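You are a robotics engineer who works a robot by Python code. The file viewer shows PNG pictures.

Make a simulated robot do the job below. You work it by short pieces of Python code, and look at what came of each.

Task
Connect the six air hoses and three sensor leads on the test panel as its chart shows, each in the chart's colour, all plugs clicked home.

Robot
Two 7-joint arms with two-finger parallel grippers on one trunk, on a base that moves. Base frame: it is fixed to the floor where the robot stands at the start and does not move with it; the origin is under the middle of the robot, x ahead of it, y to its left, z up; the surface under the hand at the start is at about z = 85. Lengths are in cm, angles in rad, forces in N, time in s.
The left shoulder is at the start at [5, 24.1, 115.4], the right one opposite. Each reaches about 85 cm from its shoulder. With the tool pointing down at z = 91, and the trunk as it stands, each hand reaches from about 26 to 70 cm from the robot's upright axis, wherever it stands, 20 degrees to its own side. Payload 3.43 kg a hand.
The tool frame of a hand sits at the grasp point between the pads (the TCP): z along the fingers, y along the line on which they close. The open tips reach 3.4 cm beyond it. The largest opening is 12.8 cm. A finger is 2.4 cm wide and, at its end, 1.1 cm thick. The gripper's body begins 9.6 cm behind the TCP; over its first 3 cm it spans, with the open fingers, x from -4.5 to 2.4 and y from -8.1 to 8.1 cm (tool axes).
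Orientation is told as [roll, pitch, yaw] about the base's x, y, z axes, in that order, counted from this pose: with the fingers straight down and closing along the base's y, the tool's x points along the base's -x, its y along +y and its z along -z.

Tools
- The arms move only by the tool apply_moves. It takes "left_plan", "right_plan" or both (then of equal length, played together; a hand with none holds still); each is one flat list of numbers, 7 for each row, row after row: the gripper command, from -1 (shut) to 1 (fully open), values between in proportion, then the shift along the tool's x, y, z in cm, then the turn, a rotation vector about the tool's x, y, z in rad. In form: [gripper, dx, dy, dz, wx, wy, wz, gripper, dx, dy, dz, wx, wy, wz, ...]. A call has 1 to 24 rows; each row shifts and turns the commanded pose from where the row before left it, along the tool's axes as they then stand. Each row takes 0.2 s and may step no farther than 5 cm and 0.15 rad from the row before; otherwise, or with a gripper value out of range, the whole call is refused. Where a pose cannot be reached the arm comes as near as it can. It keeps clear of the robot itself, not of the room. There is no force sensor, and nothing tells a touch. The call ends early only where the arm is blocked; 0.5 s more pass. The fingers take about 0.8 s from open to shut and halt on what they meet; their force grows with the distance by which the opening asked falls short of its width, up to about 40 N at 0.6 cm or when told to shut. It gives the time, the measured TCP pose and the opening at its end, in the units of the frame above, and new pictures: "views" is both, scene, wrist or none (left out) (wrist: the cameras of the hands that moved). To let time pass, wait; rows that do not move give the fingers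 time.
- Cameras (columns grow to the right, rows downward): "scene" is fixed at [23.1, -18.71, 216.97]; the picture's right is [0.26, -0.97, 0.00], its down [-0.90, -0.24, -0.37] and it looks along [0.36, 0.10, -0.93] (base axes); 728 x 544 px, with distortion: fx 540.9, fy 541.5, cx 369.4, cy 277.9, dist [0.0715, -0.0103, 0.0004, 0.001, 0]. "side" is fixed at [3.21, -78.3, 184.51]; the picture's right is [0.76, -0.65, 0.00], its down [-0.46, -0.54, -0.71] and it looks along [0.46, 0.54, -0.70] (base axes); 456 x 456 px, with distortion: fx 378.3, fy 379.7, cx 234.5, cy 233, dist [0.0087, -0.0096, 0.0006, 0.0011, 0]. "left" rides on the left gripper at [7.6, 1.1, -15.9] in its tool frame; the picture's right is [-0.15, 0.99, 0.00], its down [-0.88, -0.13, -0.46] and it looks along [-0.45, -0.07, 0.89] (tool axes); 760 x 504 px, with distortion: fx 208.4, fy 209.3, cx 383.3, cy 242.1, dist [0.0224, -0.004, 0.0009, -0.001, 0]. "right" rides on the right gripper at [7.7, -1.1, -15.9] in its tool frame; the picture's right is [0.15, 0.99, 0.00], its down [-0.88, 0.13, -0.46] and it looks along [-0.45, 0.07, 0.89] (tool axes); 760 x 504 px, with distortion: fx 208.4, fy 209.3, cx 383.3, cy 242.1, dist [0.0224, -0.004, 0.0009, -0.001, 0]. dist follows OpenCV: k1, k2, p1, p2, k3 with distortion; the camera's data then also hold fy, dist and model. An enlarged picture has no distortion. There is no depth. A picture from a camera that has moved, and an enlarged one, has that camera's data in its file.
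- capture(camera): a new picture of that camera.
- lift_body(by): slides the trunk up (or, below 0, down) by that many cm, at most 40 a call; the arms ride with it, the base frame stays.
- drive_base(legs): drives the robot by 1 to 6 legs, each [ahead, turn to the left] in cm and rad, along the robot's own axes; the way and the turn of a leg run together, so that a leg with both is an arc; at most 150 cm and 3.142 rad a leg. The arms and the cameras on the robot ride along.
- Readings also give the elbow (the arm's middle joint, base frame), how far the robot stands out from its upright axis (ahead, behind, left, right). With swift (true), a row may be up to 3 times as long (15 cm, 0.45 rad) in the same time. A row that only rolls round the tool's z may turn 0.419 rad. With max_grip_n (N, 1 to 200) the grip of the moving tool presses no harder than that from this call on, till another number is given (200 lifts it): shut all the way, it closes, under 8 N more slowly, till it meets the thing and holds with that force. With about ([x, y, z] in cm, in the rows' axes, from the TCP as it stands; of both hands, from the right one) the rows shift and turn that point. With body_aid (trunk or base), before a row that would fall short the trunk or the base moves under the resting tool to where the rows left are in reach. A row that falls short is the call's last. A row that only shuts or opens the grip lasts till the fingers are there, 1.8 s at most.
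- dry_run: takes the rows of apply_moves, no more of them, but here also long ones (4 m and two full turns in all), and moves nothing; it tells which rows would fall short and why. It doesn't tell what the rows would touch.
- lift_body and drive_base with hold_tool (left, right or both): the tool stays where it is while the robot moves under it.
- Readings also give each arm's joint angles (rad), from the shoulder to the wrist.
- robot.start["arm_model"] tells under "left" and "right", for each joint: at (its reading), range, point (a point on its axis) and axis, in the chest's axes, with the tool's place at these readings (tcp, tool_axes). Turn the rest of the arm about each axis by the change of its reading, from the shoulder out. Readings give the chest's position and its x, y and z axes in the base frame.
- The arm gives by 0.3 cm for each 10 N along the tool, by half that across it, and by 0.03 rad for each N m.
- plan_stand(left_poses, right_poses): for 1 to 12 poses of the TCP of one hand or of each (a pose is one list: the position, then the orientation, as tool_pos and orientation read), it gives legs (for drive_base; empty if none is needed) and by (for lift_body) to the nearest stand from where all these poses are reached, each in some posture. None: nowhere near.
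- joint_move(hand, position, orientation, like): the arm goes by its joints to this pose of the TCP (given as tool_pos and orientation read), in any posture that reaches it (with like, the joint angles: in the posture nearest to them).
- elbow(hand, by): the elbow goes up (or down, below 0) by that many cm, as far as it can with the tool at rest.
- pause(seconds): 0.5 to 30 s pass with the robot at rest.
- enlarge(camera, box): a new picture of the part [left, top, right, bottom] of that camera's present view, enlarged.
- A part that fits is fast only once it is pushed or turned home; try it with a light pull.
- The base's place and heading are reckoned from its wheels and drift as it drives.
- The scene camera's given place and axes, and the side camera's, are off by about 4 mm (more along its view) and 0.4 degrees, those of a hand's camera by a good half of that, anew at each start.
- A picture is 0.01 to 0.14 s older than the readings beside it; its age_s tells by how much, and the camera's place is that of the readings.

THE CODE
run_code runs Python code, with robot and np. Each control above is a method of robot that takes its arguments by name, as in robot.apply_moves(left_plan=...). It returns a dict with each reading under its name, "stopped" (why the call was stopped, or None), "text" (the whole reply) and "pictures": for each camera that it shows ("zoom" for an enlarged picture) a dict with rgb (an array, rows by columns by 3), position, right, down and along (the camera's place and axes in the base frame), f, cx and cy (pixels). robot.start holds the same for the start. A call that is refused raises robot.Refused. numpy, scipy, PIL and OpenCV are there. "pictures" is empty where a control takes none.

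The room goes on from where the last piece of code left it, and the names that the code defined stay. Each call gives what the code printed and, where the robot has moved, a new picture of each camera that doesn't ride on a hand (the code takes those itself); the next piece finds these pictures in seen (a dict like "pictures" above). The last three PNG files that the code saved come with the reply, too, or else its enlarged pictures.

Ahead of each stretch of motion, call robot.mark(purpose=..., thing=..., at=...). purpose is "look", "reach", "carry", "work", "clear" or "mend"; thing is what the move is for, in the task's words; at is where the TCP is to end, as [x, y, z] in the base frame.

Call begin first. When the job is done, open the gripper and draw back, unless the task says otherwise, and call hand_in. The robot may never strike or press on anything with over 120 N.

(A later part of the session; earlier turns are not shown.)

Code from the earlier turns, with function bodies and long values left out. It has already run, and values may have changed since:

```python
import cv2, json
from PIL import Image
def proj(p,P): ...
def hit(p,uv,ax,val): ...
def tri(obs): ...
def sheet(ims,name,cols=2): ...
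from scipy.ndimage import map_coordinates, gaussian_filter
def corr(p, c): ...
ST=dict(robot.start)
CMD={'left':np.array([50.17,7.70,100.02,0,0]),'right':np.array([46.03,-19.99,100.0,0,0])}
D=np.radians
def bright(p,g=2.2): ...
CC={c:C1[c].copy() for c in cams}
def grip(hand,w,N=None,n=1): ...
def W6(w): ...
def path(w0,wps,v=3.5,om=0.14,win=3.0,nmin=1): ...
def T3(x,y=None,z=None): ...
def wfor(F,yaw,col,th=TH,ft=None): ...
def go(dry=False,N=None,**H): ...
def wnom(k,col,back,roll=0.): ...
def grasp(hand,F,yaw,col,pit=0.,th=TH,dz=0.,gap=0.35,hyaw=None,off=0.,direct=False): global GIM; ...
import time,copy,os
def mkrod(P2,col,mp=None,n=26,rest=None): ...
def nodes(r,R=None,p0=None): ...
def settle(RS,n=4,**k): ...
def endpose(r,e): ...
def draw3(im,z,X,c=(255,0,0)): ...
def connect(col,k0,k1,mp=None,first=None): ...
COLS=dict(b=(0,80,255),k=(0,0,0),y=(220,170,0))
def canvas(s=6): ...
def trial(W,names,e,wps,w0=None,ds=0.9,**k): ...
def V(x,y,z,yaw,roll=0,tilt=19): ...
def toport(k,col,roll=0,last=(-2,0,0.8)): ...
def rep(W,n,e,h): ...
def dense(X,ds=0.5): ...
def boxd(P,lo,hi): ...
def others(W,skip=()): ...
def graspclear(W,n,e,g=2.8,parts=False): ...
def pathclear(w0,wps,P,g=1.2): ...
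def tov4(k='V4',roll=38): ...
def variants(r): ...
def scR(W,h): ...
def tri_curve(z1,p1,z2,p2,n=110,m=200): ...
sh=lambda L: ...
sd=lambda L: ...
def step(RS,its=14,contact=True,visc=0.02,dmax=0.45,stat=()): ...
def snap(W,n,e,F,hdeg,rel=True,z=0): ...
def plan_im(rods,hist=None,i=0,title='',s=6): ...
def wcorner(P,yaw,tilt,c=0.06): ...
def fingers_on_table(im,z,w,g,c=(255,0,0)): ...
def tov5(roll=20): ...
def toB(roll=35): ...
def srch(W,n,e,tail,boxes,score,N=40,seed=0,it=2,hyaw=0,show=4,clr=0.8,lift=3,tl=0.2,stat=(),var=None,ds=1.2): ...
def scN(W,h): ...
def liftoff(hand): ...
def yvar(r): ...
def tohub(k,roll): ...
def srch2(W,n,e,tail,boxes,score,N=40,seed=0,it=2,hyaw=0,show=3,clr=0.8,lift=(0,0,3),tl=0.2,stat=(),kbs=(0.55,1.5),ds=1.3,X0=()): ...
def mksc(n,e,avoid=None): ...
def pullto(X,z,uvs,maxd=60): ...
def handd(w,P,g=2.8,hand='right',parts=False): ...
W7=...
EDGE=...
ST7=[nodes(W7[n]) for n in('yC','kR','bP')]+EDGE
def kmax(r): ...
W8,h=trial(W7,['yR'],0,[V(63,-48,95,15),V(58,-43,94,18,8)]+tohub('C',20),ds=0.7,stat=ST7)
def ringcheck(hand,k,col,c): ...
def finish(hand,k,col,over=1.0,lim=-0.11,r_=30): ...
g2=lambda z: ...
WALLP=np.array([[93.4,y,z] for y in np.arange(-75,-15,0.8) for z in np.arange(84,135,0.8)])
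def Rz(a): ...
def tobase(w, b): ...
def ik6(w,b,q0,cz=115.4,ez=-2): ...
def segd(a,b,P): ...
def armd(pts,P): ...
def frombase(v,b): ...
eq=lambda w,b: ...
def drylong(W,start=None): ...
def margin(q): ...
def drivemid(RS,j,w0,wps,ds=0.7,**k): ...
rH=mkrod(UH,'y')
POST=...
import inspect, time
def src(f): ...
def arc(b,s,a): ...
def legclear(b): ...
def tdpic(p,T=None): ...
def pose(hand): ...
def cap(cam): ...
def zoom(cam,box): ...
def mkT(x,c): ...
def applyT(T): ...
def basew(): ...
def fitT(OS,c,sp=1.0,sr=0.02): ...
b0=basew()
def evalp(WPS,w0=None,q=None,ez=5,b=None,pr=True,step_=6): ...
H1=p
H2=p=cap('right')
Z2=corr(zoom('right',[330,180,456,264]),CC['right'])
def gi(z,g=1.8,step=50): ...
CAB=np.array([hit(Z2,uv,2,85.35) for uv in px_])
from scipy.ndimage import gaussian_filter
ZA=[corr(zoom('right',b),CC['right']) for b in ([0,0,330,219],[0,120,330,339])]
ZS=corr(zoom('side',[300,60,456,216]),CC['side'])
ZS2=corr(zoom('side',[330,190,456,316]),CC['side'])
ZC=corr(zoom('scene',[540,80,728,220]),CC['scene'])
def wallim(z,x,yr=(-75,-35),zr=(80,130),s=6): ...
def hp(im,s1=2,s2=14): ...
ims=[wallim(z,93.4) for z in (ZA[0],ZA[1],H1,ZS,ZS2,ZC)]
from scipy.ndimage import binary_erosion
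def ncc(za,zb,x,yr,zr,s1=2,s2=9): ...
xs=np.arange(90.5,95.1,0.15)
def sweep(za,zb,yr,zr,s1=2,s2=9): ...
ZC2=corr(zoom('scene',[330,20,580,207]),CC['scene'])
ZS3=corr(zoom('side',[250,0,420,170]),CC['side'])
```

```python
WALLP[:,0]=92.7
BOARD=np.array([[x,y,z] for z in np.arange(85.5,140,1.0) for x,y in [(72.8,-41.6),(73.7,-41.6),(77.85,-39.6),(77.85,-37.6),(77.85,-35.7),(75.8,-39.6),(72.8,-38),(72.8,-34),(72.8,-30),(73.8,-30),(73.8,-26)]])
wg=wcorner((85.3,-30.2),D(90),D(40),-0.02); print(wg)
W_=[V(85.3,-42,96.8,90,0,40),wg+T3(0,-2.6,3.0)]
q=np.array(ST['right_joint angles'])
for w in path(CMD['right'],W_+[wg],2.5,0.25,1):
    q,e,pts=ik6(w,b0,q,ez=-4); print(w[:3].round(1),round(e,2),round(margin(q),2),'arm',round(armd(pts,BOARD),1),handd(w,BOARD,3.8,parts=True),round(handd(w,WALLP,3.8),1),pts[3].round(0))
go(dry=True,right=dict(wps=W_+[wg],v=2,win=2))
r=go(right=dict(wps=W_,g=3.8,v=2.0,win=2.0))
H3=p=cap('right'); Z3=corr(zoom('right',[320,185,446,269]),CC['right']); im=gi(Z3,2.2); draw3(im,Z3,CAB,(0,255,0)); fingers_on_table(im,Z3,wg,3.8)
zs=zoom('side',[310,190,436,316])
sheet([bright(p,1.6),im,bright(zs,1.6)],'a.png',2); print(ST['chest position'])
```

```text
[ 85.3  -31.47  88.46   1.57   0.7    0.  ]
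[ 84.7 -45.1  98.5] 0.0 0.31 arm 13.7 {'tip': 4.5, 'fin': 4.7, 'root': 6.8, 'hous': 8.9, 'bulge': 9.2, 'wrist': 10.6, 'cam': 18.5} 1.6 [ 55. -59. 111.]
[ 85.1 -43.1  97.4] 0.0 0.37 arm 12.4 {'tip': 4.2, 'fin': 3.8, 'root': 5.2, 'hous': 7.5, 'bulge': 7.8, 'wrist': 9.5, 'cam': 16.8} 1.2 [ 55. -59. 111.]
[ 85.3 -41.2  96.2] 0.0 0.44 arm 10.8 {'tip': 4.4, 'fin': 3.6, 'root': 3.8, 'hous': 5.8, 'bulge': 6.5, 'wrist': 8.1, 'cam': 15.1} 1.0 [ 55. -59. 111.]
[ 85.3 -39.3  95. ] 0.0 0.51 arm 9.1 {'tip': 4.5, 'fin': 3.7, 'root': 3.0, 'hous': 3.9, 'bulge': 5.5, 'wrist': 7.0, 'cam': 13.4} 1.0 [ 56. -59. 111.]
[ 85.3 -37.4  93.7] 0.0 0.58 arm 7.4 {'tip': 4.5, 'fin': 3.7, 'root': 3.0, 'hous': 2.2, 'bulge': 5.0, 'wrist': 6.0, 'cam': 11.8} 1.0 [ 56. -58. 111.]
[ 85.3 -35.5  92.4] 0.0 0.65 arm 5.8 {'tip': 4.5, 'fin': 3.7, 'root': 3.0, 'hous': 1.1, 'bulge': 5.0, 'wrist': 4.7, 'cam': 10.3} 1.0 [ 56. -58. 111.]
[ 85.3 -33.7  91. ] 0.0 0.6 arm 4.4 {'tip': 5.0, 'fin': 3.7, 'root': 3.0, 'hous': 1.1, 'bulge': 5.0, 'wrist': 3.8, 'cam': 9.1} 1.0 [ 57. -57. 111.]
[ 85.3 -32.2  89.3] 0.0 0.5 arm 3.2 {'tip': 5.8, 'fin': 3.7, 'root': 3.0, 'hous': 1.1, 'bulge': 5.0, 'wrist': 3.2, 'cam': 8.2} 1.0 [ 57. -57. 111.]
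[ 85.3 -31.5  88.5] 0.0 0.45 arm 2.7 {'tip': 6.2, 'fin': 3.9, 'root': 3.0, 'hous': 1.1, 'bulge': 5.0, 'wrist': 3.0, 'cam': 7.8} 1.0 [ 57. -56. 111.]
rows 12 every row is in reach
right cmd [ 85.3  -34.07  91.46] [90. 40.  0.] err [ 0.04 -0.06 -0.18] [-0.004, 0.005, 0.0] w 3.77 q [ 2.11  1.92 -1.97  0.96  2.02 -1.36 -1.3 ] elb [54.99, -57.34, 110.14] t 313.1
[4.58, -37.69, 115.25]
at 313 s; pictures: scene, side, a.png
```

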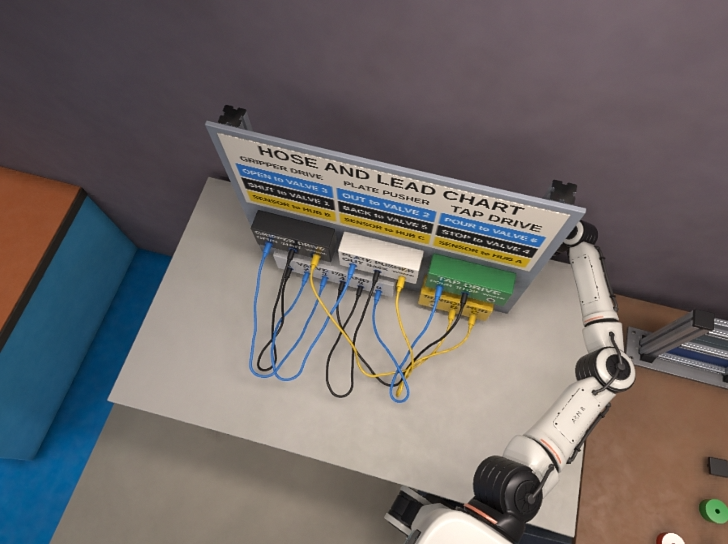

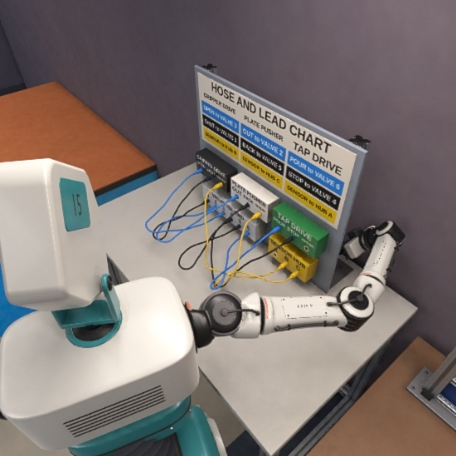

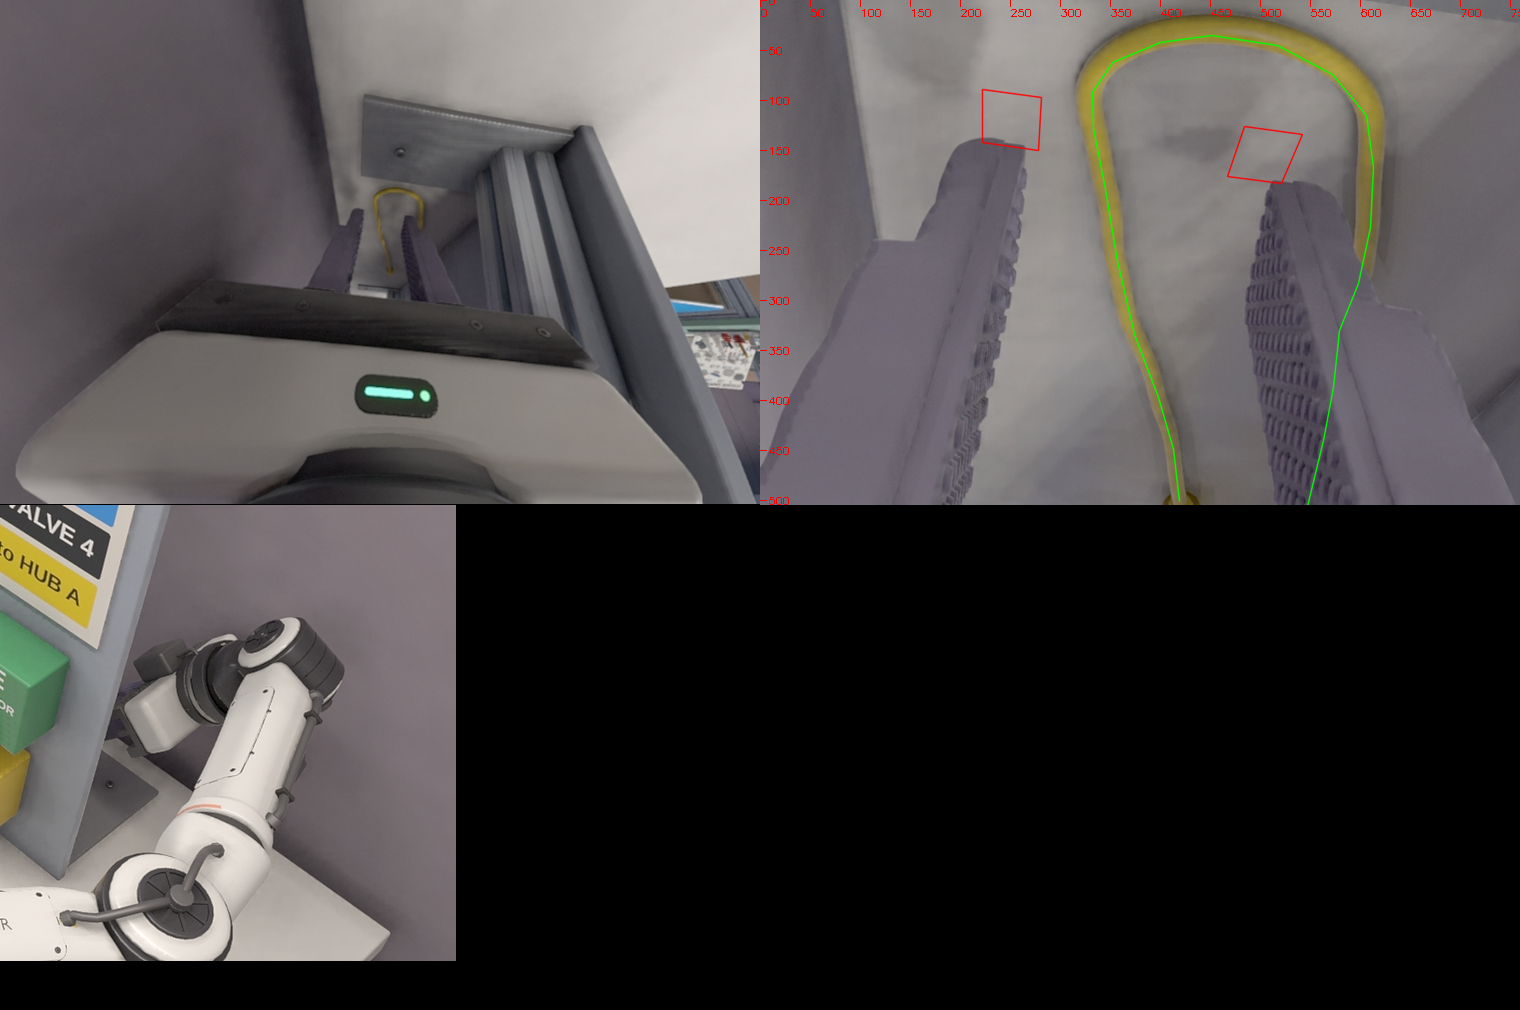

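```python
def ymask(z):
    f=z['rgb'].astype(float); return (f[...,0]+f[...,1])/2-f[...,2]
def centre(z,P,n,half=0.55):
    s=np.linspace(-half,half,61); uv=proj(z,P+s[:,None]*n); v=map_coordinates(ymask(z),[uv[:,1],uv[:,0]],order=1); v=np.clip((v-v.min())/(v.max()-v.min())-0.35,0,0.2); return proj(z,P+n*(s*v).sum()/v.sum())
for i in (10,11):
    P=CAB[i]; n=np.array([0,0.6,0.8]); print(tri([(Z2,centre(Z2,P,n)),(Z3,centre(Z3,P,n))]))
for i in (5,6,7):
    P=CAB[i]; print(hit(Z3,centre(Z3,P,np.array([1.,0,0])),2,85.35))
Z3b=corr(zoom('right',[350,85,476,169]),CC['right']); im=gi(Z3b,2.0)
for P in ([84.84,-37.81,85.86],[87.73,-41.24,85.55]): cv2.circle(im,tuple(np.round(proj(Z3b,P)).astype(int)),3,(255,0,0),1)
Image.fromarray(im).save('a.png')
```

```text
(array([ 84.51, -33.39,  85.83]), [array([-0.7, -1.6]), array([1.2, 2.7])])
(array([ 83.37, -33.11,  85.6 ]), [array([-0.5, -1.6]), array([0.8, 2.6])])
[ 85.74 -27.2   85.35]
[ 86.17 -29.42  85.35]
[ 86.33 -30.58  85.35]
at 313 s; pictures: a.png
```

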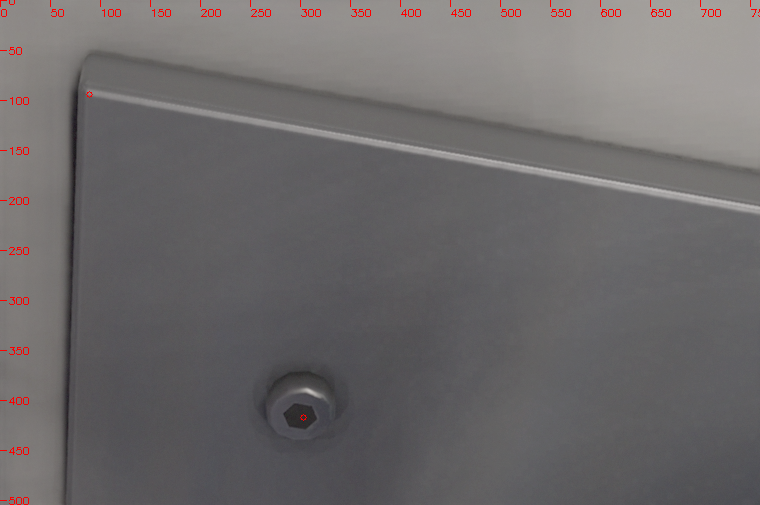

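```python
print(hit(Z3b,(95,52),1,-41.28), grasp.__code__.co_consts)
r=go(right=dict(wps=[wg+T3(0,0,0.02)],v=1.3,win=2.0))
pp,R=pose('right'); print('corners',[pp+R@[1.2,s*1.9,3.4] for s in(-1,1)])
Z4=corr(zoom('right',[320,185,446,269]),CC['right']); im=gi(Z4,2.2); draw3(im,Z4,CAB,(0,255,0)); fingers_on_table(im,Z4,wg,3.8)
sheet([bright(cap('right'),1.6),im],'a.png',2)
```

```text
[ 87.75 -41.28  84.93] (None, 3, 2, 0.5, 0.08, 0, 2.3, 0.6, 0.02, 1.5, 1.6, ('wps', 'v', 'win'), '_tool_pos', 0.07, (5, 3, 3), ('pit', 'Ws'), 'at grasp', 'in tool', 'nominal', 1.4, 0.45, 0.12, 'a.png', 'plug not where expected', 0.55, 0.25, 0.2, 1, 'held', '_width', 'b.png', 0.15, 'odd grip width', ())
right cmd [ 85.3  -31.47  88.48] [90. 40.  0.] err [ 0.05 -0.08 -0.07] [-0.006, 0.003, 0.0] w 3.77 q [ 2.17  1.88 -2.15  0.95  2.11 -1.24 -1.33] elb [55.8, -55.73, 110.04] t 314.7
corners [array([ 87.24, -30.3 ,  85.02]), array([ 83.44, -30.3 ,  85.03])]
at 315 s; pictures: scene, side, a.png
```

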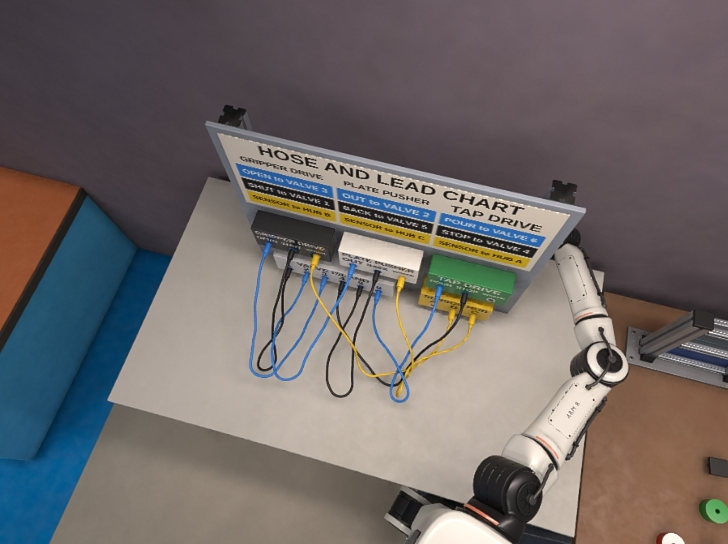

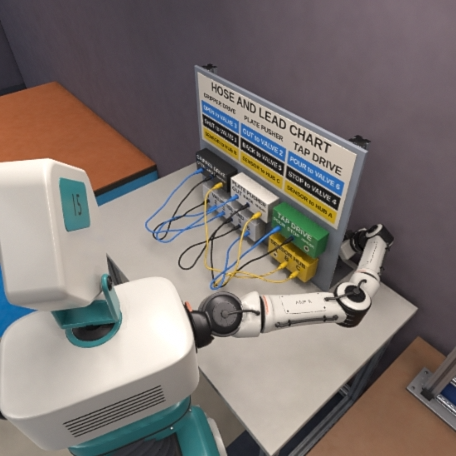

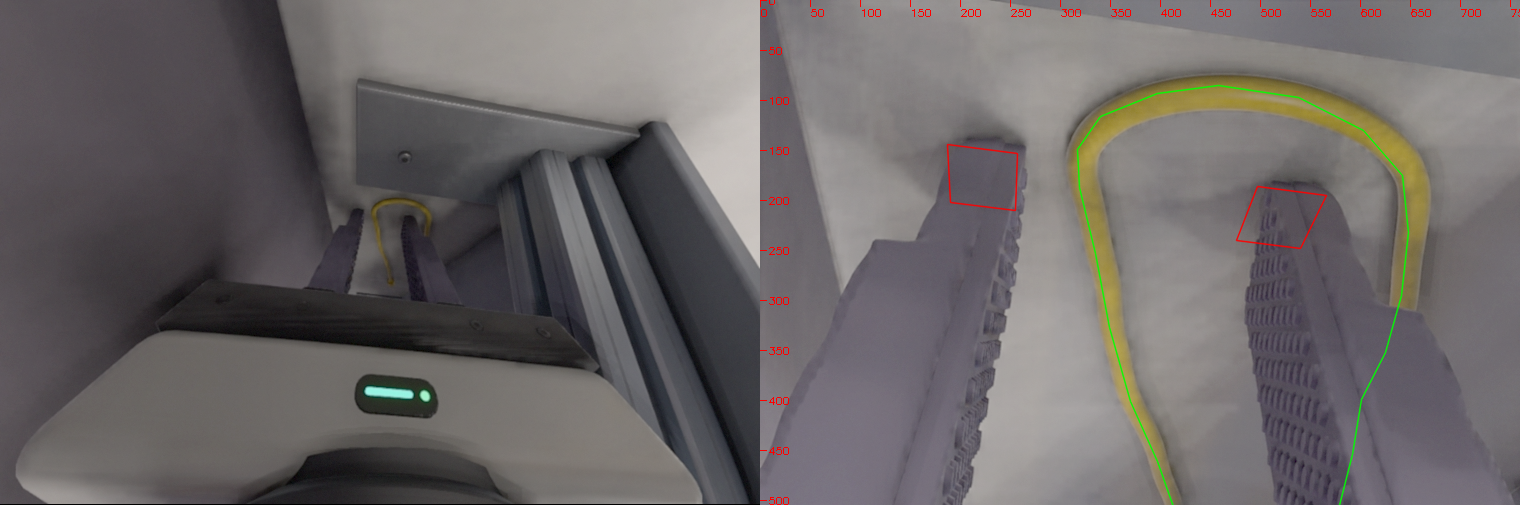

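```python
r=go(right=dict(wps=[CMD['right']+T3(0,0,-0.13)],g=2.8,v=0.3,win=1.0))
pp,R=pose('right'); print('corners',[pp+R@[1.2,s*1.4,3.4] for s in(-1,1)])
grip('right',0)
Z5=corr(zoom('right',[320,185,446,269]),CC['right']); im=gi(Z5,2.2); Z5b=corr(zoom('right',[352,185,418,229]),CC['right'])
sheet([im,gi(Z5b,2.2)],'a.png',2)
```

```text
right cmd [ 85.3  -31.47  88.35] [90. 40.  0.] err [ 0.06 -0.08  0.05] [-0.002, 0.002, 0.001] w 2.76 q [ 2.17  1.88 -2.15  0.95  2.11 -1.24 -1.33] elb [55.8, -55.73, 110.04] t 315.4
corners [array([ 86.76, -30.28,  85.01]), array([ 83.96, -30.28,  85.02])]
right cmd [ 85.3  -31.47  88.35] [90. 40.  0.] err [ 0.09 -0.12  0.05] [-0.0, -0.001, -0.001] w 0.28 q [ 2.17  1.88 -2.15  0.96  2.11 -1.24 -1.33] elb [55.57, -56.35, 109.67] t 316.4
at 316 s; pictures: scene, side, a.png
```

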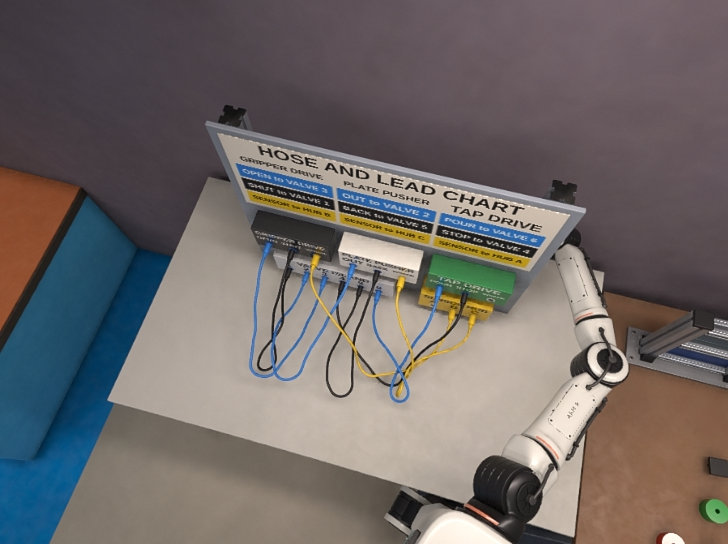

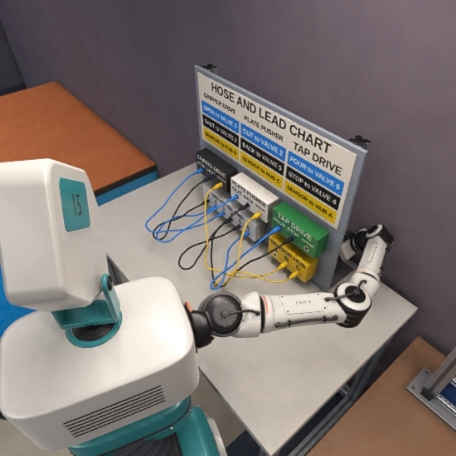

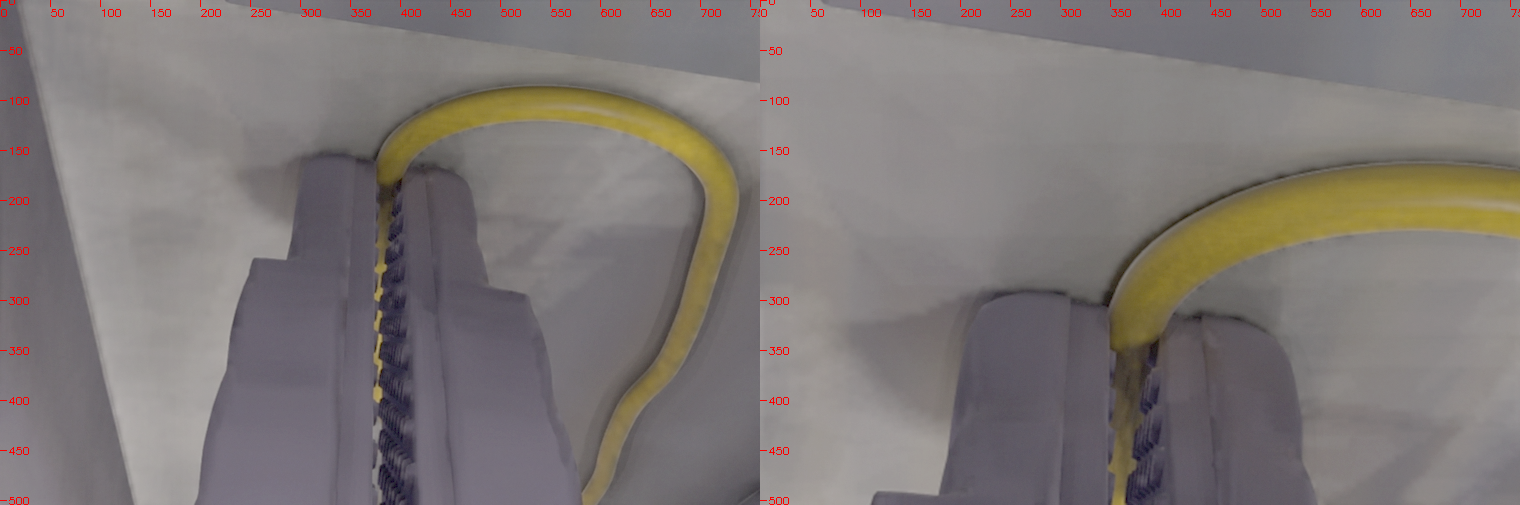

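```python
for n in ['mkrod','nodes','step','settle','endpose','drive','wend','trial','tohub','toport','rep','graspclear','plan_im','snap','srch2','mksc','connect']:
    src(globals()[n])
print(type(ST7),[np.shape(s) for s in ST7] if isinstance(ST7,(list,tuple)) else np.shape(ST7)); print(W8.keys(),W7.keys()); print(nodes(rH).round(1).tolist()); print(POST[:,[0,-1]],EDGE[:,[0,-1]])
```

```text
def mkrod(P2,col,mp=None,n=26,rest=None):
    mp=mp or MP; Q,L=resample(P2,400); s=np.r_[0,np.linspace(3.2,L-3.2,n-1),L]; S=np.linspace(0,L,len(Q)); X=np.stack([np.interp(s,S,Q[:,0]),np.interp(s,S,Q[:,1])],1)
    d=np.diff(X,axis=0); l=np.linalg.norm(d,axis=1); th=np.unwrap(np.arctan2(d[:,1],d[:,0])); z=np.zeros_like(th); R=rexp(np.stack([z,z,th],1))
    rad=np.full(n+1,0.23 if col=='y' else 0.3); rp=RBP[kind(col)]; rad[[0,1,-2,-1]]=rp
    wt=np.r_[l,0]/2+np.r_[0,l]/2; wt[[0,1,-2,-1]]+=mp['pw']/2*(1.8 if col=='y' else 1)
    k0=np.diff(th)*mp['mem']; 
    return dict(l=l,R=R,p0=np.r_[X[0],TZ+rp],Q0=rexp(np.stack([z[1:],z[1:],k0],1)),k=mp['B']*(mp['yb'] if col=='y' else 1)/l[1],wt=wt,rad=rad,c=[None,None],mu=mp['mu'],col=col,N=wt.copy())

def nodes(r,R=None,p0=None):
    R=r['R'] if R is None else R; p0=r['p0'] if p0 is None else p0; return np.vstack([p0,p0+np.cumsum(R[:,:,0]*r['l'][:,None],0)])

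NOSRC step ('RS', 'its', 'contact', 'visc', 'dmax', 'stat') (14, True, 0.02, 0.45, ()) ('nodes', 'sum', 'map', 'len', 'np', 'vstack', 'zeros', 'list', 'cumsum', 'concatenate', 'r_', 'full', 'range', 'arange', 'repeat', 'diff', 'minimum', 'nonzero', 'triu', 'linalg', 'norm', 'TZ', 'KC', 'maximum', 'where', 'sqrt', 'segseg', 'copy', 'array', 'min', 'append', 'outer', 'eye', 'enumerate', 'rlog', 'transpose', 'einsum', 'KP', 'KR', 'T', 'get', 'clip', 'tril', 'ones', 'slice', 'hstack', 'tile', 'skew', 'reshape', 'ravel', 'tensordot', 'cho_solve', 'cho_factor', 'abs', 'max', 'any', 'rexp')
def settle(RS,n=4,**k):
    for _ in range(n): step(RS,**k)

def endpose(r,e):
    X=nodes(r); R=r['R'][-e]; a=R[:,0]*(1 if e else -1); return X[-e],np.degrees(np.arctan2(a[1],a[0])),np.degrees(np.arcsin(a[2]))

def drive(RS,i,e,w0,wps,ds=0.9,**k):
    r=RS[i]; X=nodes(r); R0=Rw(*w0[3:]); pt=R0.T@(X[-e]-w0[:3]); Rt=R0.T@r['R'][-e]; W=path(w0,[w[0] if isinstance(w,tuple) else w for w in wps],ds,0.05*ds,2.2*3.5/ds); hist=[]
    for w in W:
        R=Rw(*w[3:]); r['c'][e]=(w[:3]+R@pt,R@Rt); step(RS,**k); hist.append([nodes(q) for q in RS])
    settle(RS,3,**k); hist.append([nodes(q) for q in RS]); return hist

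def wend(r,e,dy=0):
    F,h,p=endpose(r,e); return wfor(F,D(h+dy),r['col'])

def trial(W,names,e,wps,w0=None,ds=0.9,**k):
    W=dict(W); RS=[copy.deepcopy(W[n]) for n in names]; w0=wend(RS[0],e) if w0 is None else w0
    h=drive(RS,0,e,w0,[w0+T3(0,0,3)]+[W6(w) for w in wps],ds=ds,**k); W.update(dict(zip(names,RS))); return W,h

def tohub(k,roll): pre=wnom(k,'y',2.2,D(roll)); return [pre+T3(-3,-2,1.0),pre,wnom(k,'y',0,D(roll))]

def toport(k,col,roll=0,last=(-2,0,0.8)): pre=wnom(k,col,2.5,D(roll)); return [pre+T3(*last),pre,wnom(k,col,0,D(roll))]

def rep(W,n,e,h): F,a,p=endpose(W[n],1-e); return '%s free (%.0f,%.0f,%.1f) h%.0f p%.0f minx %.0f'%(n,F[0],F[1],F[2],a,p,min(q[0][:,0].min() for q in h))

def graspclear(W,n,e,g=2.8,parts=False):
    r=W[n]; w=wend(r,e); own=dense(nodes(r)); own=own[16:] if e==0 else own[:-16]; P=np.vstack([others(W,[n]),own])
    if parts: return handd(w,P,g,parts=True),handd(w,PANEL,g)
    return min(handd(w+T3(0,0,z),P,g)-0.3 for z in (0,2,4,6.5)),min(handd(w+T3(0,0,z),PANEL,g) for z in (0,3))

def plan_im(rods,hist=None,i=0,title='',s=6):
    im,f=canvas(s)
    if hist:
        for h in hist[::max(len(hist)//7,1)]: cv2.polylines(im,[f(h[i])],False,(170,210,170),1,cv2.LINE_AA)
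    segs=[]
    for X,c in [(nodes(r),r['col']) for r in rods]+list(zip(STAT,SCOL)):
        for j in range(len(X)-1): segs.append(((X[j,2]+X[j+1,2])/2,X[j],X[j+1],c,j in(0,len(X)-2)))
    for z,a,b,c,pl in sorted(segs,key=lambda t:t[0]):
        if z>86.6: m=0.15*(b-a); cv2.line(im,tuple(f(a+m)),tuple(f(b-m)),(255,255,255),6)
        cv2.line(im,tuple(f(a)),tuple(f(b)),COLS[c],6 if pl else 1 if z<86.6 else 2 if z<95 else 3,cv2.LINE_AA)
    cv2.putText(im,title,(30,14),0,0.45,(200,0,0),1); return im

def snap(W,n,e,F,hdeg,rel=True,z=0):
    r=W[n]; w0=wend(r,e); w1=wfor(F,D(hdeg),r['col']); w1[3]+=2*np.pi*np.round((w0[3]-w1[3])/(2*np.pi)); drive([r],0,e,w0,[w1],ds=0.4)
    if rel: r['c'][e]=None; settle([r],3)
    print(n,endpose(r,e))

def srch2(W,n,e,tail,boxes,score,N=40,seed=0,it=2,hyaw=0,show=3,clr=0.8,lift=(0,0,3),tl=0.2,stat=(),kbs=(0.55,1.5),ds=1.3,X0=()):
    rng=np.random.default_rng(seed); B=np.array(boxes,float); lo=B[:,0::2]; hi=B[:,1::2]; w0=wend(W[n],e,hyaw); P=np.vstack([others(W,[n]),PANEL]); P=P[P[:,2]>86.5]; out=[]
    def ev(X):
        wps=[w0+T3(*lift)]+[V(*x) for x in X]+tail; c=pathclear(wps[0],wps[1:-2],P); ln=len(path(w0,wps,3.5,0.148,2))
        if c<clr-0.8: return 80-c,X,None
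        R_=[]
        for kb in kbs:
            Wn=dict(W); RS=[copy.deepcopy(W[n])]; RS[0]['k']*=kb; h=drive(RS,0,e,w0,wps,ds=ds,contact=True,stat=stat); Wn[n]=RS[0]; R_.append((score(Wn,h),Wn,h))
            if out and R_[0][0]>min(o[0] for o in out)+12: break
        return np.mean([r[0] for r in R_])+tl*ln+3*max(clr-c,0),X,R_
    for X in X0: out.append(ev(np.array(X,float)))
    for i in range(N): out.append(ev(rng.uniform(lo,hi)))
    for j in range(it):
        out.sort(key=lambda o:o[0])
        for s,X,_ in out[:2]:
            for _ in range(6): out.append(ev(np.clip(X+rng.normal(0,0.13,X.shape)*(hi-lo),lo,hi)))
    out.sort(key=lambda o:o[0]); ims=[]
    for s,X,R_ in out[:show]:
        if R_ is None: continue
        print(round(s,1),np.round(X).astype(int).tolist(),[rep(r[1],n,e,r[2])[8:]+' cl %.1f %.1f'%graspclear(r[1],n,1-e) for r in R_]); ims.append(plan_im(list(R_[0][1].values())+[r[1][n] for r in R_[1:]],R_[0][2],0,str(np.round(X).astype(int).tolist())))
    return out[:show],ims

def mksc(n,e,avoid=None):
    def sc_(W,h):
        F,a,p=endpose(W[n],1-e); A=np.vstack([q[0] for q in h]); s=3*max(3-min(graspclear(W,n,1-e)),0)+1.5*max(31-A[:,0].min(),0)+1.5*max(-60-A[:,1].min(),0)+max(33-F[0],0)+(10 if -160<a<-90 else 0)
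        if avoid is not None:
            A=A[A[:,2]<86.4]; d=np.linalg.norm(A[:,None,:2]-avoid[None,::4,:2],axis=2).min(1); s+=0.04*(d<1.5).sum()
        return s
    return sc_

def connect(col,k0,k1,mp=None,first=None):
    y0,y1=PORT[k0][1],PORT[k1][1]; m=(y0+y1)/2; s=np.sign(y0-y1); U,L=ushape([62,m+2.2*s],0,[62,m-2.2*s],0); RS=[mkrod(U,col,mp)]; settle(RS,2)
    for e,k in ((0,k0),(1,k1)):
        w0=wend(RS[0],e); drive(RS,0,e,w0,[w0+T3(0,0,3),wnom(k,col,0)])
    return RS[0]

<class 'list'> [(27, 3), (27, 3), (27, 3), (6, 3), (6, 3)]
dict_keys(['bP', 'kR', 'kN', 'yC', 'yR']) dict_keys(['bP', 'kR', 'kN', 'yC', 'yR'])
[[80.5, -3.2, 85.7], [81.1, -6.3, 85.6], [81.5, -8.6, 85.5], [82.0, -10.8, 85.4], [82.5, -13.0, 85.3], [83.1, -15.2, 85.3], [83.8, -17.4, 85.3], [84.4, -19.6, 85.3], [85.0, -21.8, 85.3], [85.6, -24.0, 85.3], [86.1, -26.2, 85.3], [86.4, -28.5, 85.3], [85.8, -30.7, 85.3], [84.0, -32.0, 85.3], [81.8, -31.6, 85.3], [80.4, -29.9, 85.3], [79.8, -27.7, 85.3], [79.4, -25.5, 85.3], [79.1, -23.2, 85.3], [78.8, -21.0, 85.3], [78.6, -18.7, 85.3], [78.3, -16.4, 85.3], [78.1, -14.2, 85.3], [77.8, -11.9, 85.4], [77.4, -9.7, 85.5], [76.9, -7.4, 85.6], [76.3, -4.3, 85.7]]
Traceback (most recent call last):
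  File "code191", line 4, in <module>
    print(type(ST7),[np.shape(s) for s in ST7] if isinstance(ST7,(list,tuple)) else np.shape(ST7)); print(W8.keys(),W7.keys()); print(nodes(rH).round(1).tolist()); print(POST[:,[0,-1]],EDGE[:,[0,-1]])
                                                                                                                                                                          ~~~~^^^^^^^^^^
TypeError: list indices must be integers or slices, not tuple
at 316 s; pictures: none, as the robot has not moved
```

```python
print([np.array(p)[[0,-1]].round(1).tolist() for p in POST],[np.array(p)[[0,-1]].round(1).tolist() for p in EDGE])
def vline(x,y,z0=85.0,z1=115,n=14): return np.stack([np.full(n,x),np.full(n,y),np.linspace(z0,z1,n)],1)
def hline(a,b,n=8): return np.linspace(np.array(a,float),np.array(b,float),n)
OBS=[vline(77.6,-36),vline(77.6,-37.7),vline(77.6,-39.3),vline(73.3,-41.3),hline((74,-36,85.8),(77.6,-36,85.8),3),hline((77.6,-36,85.8),(77.6,-39.3,85.8),3),hline((77.6,-39.3,85.8),(73.3,-41.3,85.8),3)]
P2=np.vstack([[80.55,-3.2],[81.2,-6.3],CAB[1:-1,:2],[76.8,-7.4],[76.1,-4.2]])
rL=mkrod(P2,'y'); settle([rL],3); X=nodes(rL); jg=int(np.argmin(np.linalg.norm(X[:,:2]-[86.27,-30.3],axis=1))); print(jg,X[jg],rL['l'].sum())
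wG=CMD['right']+T3(0,0,0.12); drivemid([rL],jg,wG+T3(0.9,0,0),[wG],ds=0.3)
def views3(rods,hist,title=''):
    s=7; im=np.full((7*70,7*72,3),255,np.uint8); f=lambda X:np.round(np.stack([(2-X[...,1])*s,(95-X[...,0])*s],-1)).astype(np.int32)
    for box in ([27.2,90.7,-64,2],[72.8,73.8,-41.6,2],[73.8,77.85,-39.6,-35.7],[73.8,87.8,-41.3,-34.3],[67.9,72.8,-36.5,-19]):
        cv2.rectangle(im,tuple(f(np.array([box[0],box[2]]))),tuple(f(np.array([box[1],box[3]]))),(120,120,120),1)
    for h in hist[::max(len(hist)//9,1)]: cv2.polylines(im,[f(h[0])],False,(170,210,170),1,cv2.LINE_AA)
    for e,c in((0,(255,0,0)),(-1,(0,0,255))): cv2.polylines(im,[f(np.array([h[0][e] for h in hist]))],False,c,1,cv2.LINE_AA)
    for r in rods:
        X=nodes(r)
        for j in range(len(X)-1): cv2.line(im,tuple(f(X[j])),tuple(f(X[j+1])),COLS[r['col']],7 if j in(0,len(X)-2) else 1 if X[j,2]<86.5 else 3,cv2.LINE_AA)
    cv2.putText(im,title,(5,14),0,0.45,(200,0,0),1); return im
OUT1=[wG+T3(0,-3,6),V(85.3,-44,102,90,0,37),V(83,-56,107,65,0,28),V(75,-58,106,30,0,27),V(66,-55,104,15,0,28)]
LAY=[V(55,-52.5,99,5,0,32),V(43,-53,88.7,0,0,34)]
ims=[]
for kb in (0.6,1.4):
    RS=[copy.deepcopy(rL)]; RS[0]['k']*=kb; h=drivemid(RS,jg,wG,OUT1,stat=OBS); print(kb,[np.round(endpose(RS[0],e)[0],1) for e in(0,1)],[round(endpose(RS[0],e)[1]) for e in(0,1)])
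    A=np.array([q[0] for q in h]); print('min dist post',np.min([np.linalg.norm(A[...,:2]-c,axis=-1).min() for c in ([77.85,-35.7],[77.85,-39.6])]),'edge',np.linalg.norm(A[...,:2]-[73.3,-41.6],axis=-1).min())
    ims.append(views3(RS,h)); h=drivemid(RS,jg,OUT1[-1],LAY,stat=OBS); RS[0].pop('cm'); settle(RS,4); ims.append(views3(RS,h)); print('  laid',[np.round(endpose(RS[0],e)[0],1) for e in(0,1)],[round(endpose(RS[0],e)[1]) for e in(0,1)])
sheet(ims,'a.png',4)
```

```text
[[[77.9, -35.9, 85.0], [77.9, -35.9, 111.0]], [[77.9, -39.1, 85.0], [77.9, -39.1, 111.0]], [[74.0, -41.1, 85.0], [74.0, -41.1, 111.0]], [[76.0, -35.9, 85.0], [76.0, -35.9, 111.0]]] [[[73.6, -36.0, 85.4], [80.5, -41.0, 85.4]], [[73.6, -36.0, 86.0], [80.5, -41.0, 86.0]]]
12 [ 86.12 -31.34  85.29] 62.00392049319812
0.6 [array([ 83.4, -39.5,  85.5]), array([ 81.3, -35.4,  85.5])] [48, 56]
min dist post 0.4534538954116514 edge 2.25187625453656
  laid [array([ 70.7, -46.2,  85.7]), array([ 70.1, -43.2,  85.7])] [16, 13]
1.4 [array([ 85.3, -41.5,  85.6]), array([ 82. , -35.8,  85.5])] [40, 48]
min dist post 0.35218262260862204 edge 1.7003653995016295
  laid [array([ 71. , -47.7,  85.7]), array([ 70. , -43.1,  85.7])] [12, 12]
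at 316 s; pictures: none, as the robot has not moved
```

```python
OUT2=[wG+T3(0,-3,6),V(85.3,-44,103,90,0,37),V(84.5,-58,111,65,0,30),V(75,-61,106,45,0,22),V(57,-60,88.8,33,0,12)]
G1=wfor([75,-49,85.8],D(30),'y'); G2=wfor([72,-45,85.8],D(20),'y')
SEQ=OUT2+[V(60,-57,95,33,0,14),G1+T3(0,0,4),G1,G1+T3(0,0,4),V(60,-40,96,10,40,19),wnom('A','y',3,D(57)),wnom('A','y',0,D(57)),V(58,-40,98,5,40,19),G2+T3(0,0,6),G2,G2+T3(0,0,4),V(60,-40,104,5,0,19),wnom('TS','y',3),wnom('TS','y',0)]
print(len(SEQ)); print(drylong(SEQ))
q=np.array(ST['right_joint angles'])
for w in path(CMD['right'],SEQ,9,0.35,0.5):
    q,e,pts=ik6(w,b0,q,ez=0); print(w[:3].round(0),np.degrees(w[3:]).round(0),round(e,2),round(margin(q),2),'arm',round(armd(pts,BOARD),1),pts[3].round(0),q.round(2))
```

```text
19
right hand would fall short: row 5, 6, 7, 10, 11, 12, 13, 14 (row 5: joint 2, 6 at its end (1 is at the shoulder); short by 17.5 cm and 0.192 rad; another posture of the arm reaches the last pose; with body_aid the robot looks for a place from which the rows are in reach)
[ 85. -34.  94.] [90. 40.  0.] 0.0 0.56 arm 5.0 [ 57. -58. 115.] [ 1.61  1.88 -1.71  0.97  2.3  -1.28 -1.36]
[ 85. -41. 100.] [90. 38.  0.] 0.0 0.47 arm 9.8 [ 56. -59. 116.] [ 1.59  1.93 -1.44  0.88  2.12 -1.54 -1.35]
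[ 85. -48. 105.] [83. 35.  0.] 0.0 0.26 arm 14.4 [ 55. -60. 116.] [ 1.62  1.97 -1.15  0.81  1.84 -1.75 -1.27]
[ 85. -55. 109.] [70. 31.  0.] 0.0 0.09 arm 18.3 [ 54. -61. 116.] [ 1.65  1.99 -0.8   0.76  1.45 -1.91 -1.14]
[ 80. -59. 109.] [55. 26.  0.] 0.0 0.21 arm 18.9 [ 48. -67. 115.] [ 1.64  2.29 -1.02  1.16  1.63 -1.8  -0.79]
[ 73. -61. 104.] [44. 21.  0.] 0.01 0.02 arm 18.3 [ 41. -70. 111.] [ 1.77  2.55 -1.16  1.58  1.58 -1.78 -0.48]
[ 67. -61.  98.] [39. 17.  0.] 3.61 0.02 arm 15.7 [ 41. -69. 106.] [ 2.01  2.55 -1.25  1.71  1.37 -1.99 -0.36]
[ 60. -60.  92.] [35. 14.  0.] 8.53 0.02 arm 10.3 [ 41. -69. 107.] [ 1.93  2.55 -1.47  1.79  1.39 -1.99 -0.15]
[ 59. -58.  92.] [33. 13.  0.] 8.71 0.02 arm 7.2 [ 41. -69. 108.] [ 1.9   2.55 -1.49  1.95  1.42 -1.99  0.05]
[ 65. -55.  94.] [32. 16.  0.] 4.06 0.02 arm 8.4 [ 42. -68. 103.] [ 2.09  2.55 -1.43  1.97  1.31 -1.99  0.02]
[ 72. -51.  93.] [30. 19.  0.] 0.3 0.02 arm 7.1 [ 44. -61.  96.] [ 2.48  2.55 -1.54  1.93  0.98 -1.99 -0.12]
[ 72. -50.  92.] [29. 19.  1.] 0.05 0.02 arm 6.8 [ 41. -70. 117.] [ 1.49  2.55 -1.6   1.93  1.58 -1.15  0.14]
[ 67. -46.  94.] [21. 19. 18.] 1.65 0.02 arm 7.4 [ 43. -63.  97.] [ 2.42  2.55 -1.51  2.    1.31 -1.99  0.3 ]
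[ 62. -41.  96.] [12. 19. 35.] 4.83 0.02 arm 7.7 [ 44. -62.  96.] [ 2.46  2.55 -1.5   2.11  1.53 -1.99  0.7 ]
[ 61. -34.  95.] [ 6. 19. 47.] 2.52 0.02 arm 9.9 [ 42. -67. 128.] [ 1.    2.55 -1.75  2.3   2.84 -0.25 -0.13]
[ 62. -26.  93.] [ 0. 19. 56.] 0.01 0.02 arm 10.6 [ 45. -68. 122.] [ 1.22  2.4  -1.88  2.37  2.84  0.06 -0.1 ]
[ 63. -29.  95.] [ 1. 19. 52.] 0.01 0.02 arm 10.3 [ 41. -70. 121.] [ 1.33  2.55 -1.83  2.35  1.88 -0.22  0.82]
[ 60. -37.  97.] [ 4. 19. 44.] 5.92 0.02 arm 8.7 [ 42. -66. 130.] [ 0.9   2.55 -1.68  2.25  2.84 -0.35 -0.07]
[ 61. -42.  97.] [ 9. 19. 29.] 6.5 0.02 arm 6.7 [ 43. -63. 134.] [ 0.73  2.55 -1.61  2.07  2.84 -0.59 -0.17]
[ 66. -44.  96.] [16. 19. 11.] 0.66 0.02 arm 7.2 [ 43. -63.  98.] [ 2.39  2.55 -1.53  2.17  1.24 -1.99  0.5 ]
[ 70. -46.  91.] [20. 19.  0.] 0.0 0.05 arm 5.0 [ 42. -70. 115.] [ 1.58  2.52 -1.63  2.13  1.36 -1.25  0.56]
[ 68. -45.  94.] [18. 19.  0.] 0.0 0.04 arm 5.7 [ 41. -70. 115.] [ 1.57  2.52 -1.53  2.19  1.4  -1.33  0.63]
[ 63. -42. 100.] [10. 19.  0.] 0.0 0.1 arm 9.8 [ 43. -70. 115.] [ 1.59  2.47 -1.27  2.38  1.5  -1.62  0.98]
[ 61. -37. 105.] [ 2. 19.  0.] 0.0 0.09 arm 11.9 [ 51. -65. 115.] [ 1.63  2.17 -1.07  2.37  1.61 -1.92  1.36]
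[ 65. -34. 107.] [-0. 19.  0.] 0.0 0.02 arm 7.8 [ 54. -61. 116.] [ 1.64  1.99 -1.09  2.19  1.52 -1.99  1.38]
at 316 s; pictures: scene, side
```

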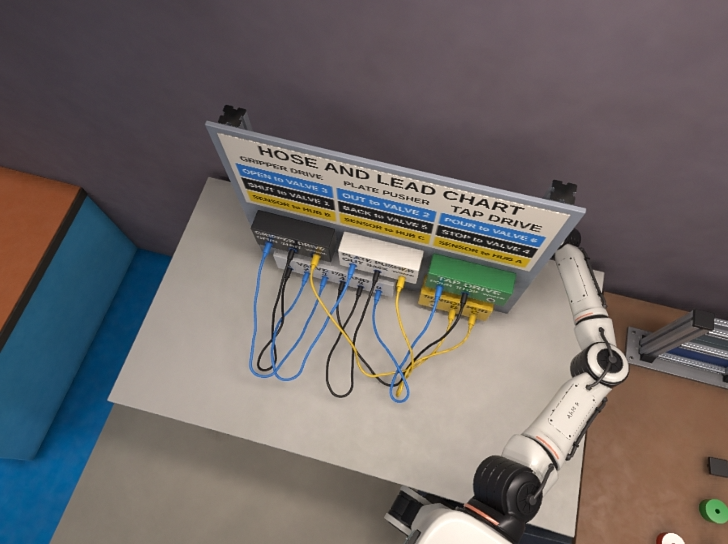

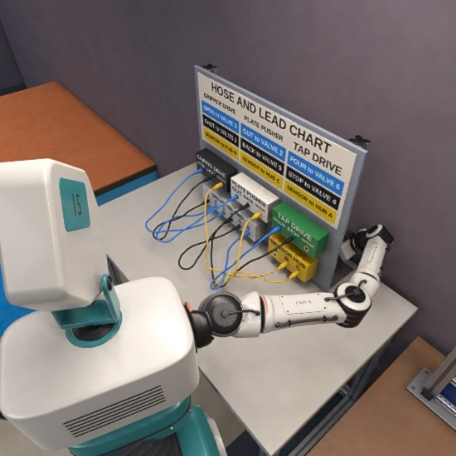

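```python
CORN=np.array([[77.85,-35.7],[77.85,-39.6],[73.7,-41.6],[72.8,-41.6]])
def runout(X,kb,ds=1.1):
    z1,x2,y2,z2,a2,x3,y3,z3,a3,x4,y4,z4,y5,a5=X
    O_=[wG+T3(0,-3,6),V(85.3,-44,z1,90,0,37),V(x2,y2,z2,a2,0,32),V(x3,y3,z3,a3,0,28)]; L_=[V(x4,y4,z4,(a3+a5)/2,0,30),V(43,y5,88.8,a5,0,30)]
    RS=[copy.deepcopy(rL)]; RS[0]['k']*=kb; h=drivemid(RS,jg,wG,O_,ds=ds,stat=OBS)+drivemid(RS,jg,O_[-1],L_,ds=ds,stat=OBS); RS[0].pop('cm'); settle(RS,4)
    A=np.array([dense(q[0]) for q in h]); dp=np.linalg.norm(A[:,:,None,:2]-CORN,axis=-1).min()
    (F0,h0,_),(F1,h1,_)=endpose(RS[0],0),endpose(RS[0],1); Xn=nodes(RS[0]); sep=np.linalg.norm(dense(Xn[:3])[:,None]-dense(Xn[-3:])[None],axis=2).min()
    return dict(dp=dp,F0=F0,F1=F1,h0=h0,h1=h1,sep=sep,RS=RS,h=h,O=O_,L=L_,ymin=A[A[...,2]<87][:,1].min())
def desc(o): return 'dp %.1f sep %.1f F0 %s h%.0f F1 %s h%.0f ymin %.0f'%(o['dp'],o['sep'],o['F0'][:2].round(1),o['h0'],o['F1'][:2].round(1),o['h1'],o['ymin'])
t0=time.time(); ims=[]
for X in ([103,84.5,-59,111,65,74,-60,109,30,57,-56,100,-54,0],[107,84.5,-57,115,60,74,-60,113,25,57,-57,102,-55,0],[101,84.5,-62,107,65,74,-64,106,35,57,-58,98,-52,-10]):
    for kb in (0.6,1.4):
        o=runout(X,kb); print(desc(o)); ims.append(views3(o['RS'],o['h'],str(kb)))
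print(time.time()-t0); sheet(ims,'a.png',2)
```

```text
dp 0.8 sep 5.5 F0 [ 70.9 -49.4] h10 F1 [ 69.8 -43.7] h14 ymin -54
dp 0.7 sep 6.2 F0 [ 71.  -49.9] h9 F1 [ 69.6 -43.5] h13 ymin -54
dp 1.3 sep 5.8 F0 [ 71.2 -52.7] h4 F1 [ 70.1 -46.5] h10 ymin -55
dp 0.8 sep 5.6 F0 [ 71.1 -52.4] h5 F1 [ 70.1 -46.6] h8 ymin -55
dp 1.2 sep 5.8 F0 [ 71.2 -50.4] h5 F1 [ 70.9 -44.1] h10 ymin -53
dp 0.7 sep 6.6 F0 [ 71.3 -51.2] h3 F1 [ 70.8 -44. ] h9 ymin -53
3.783356189727783
at 316 s; pictures: a.png
```

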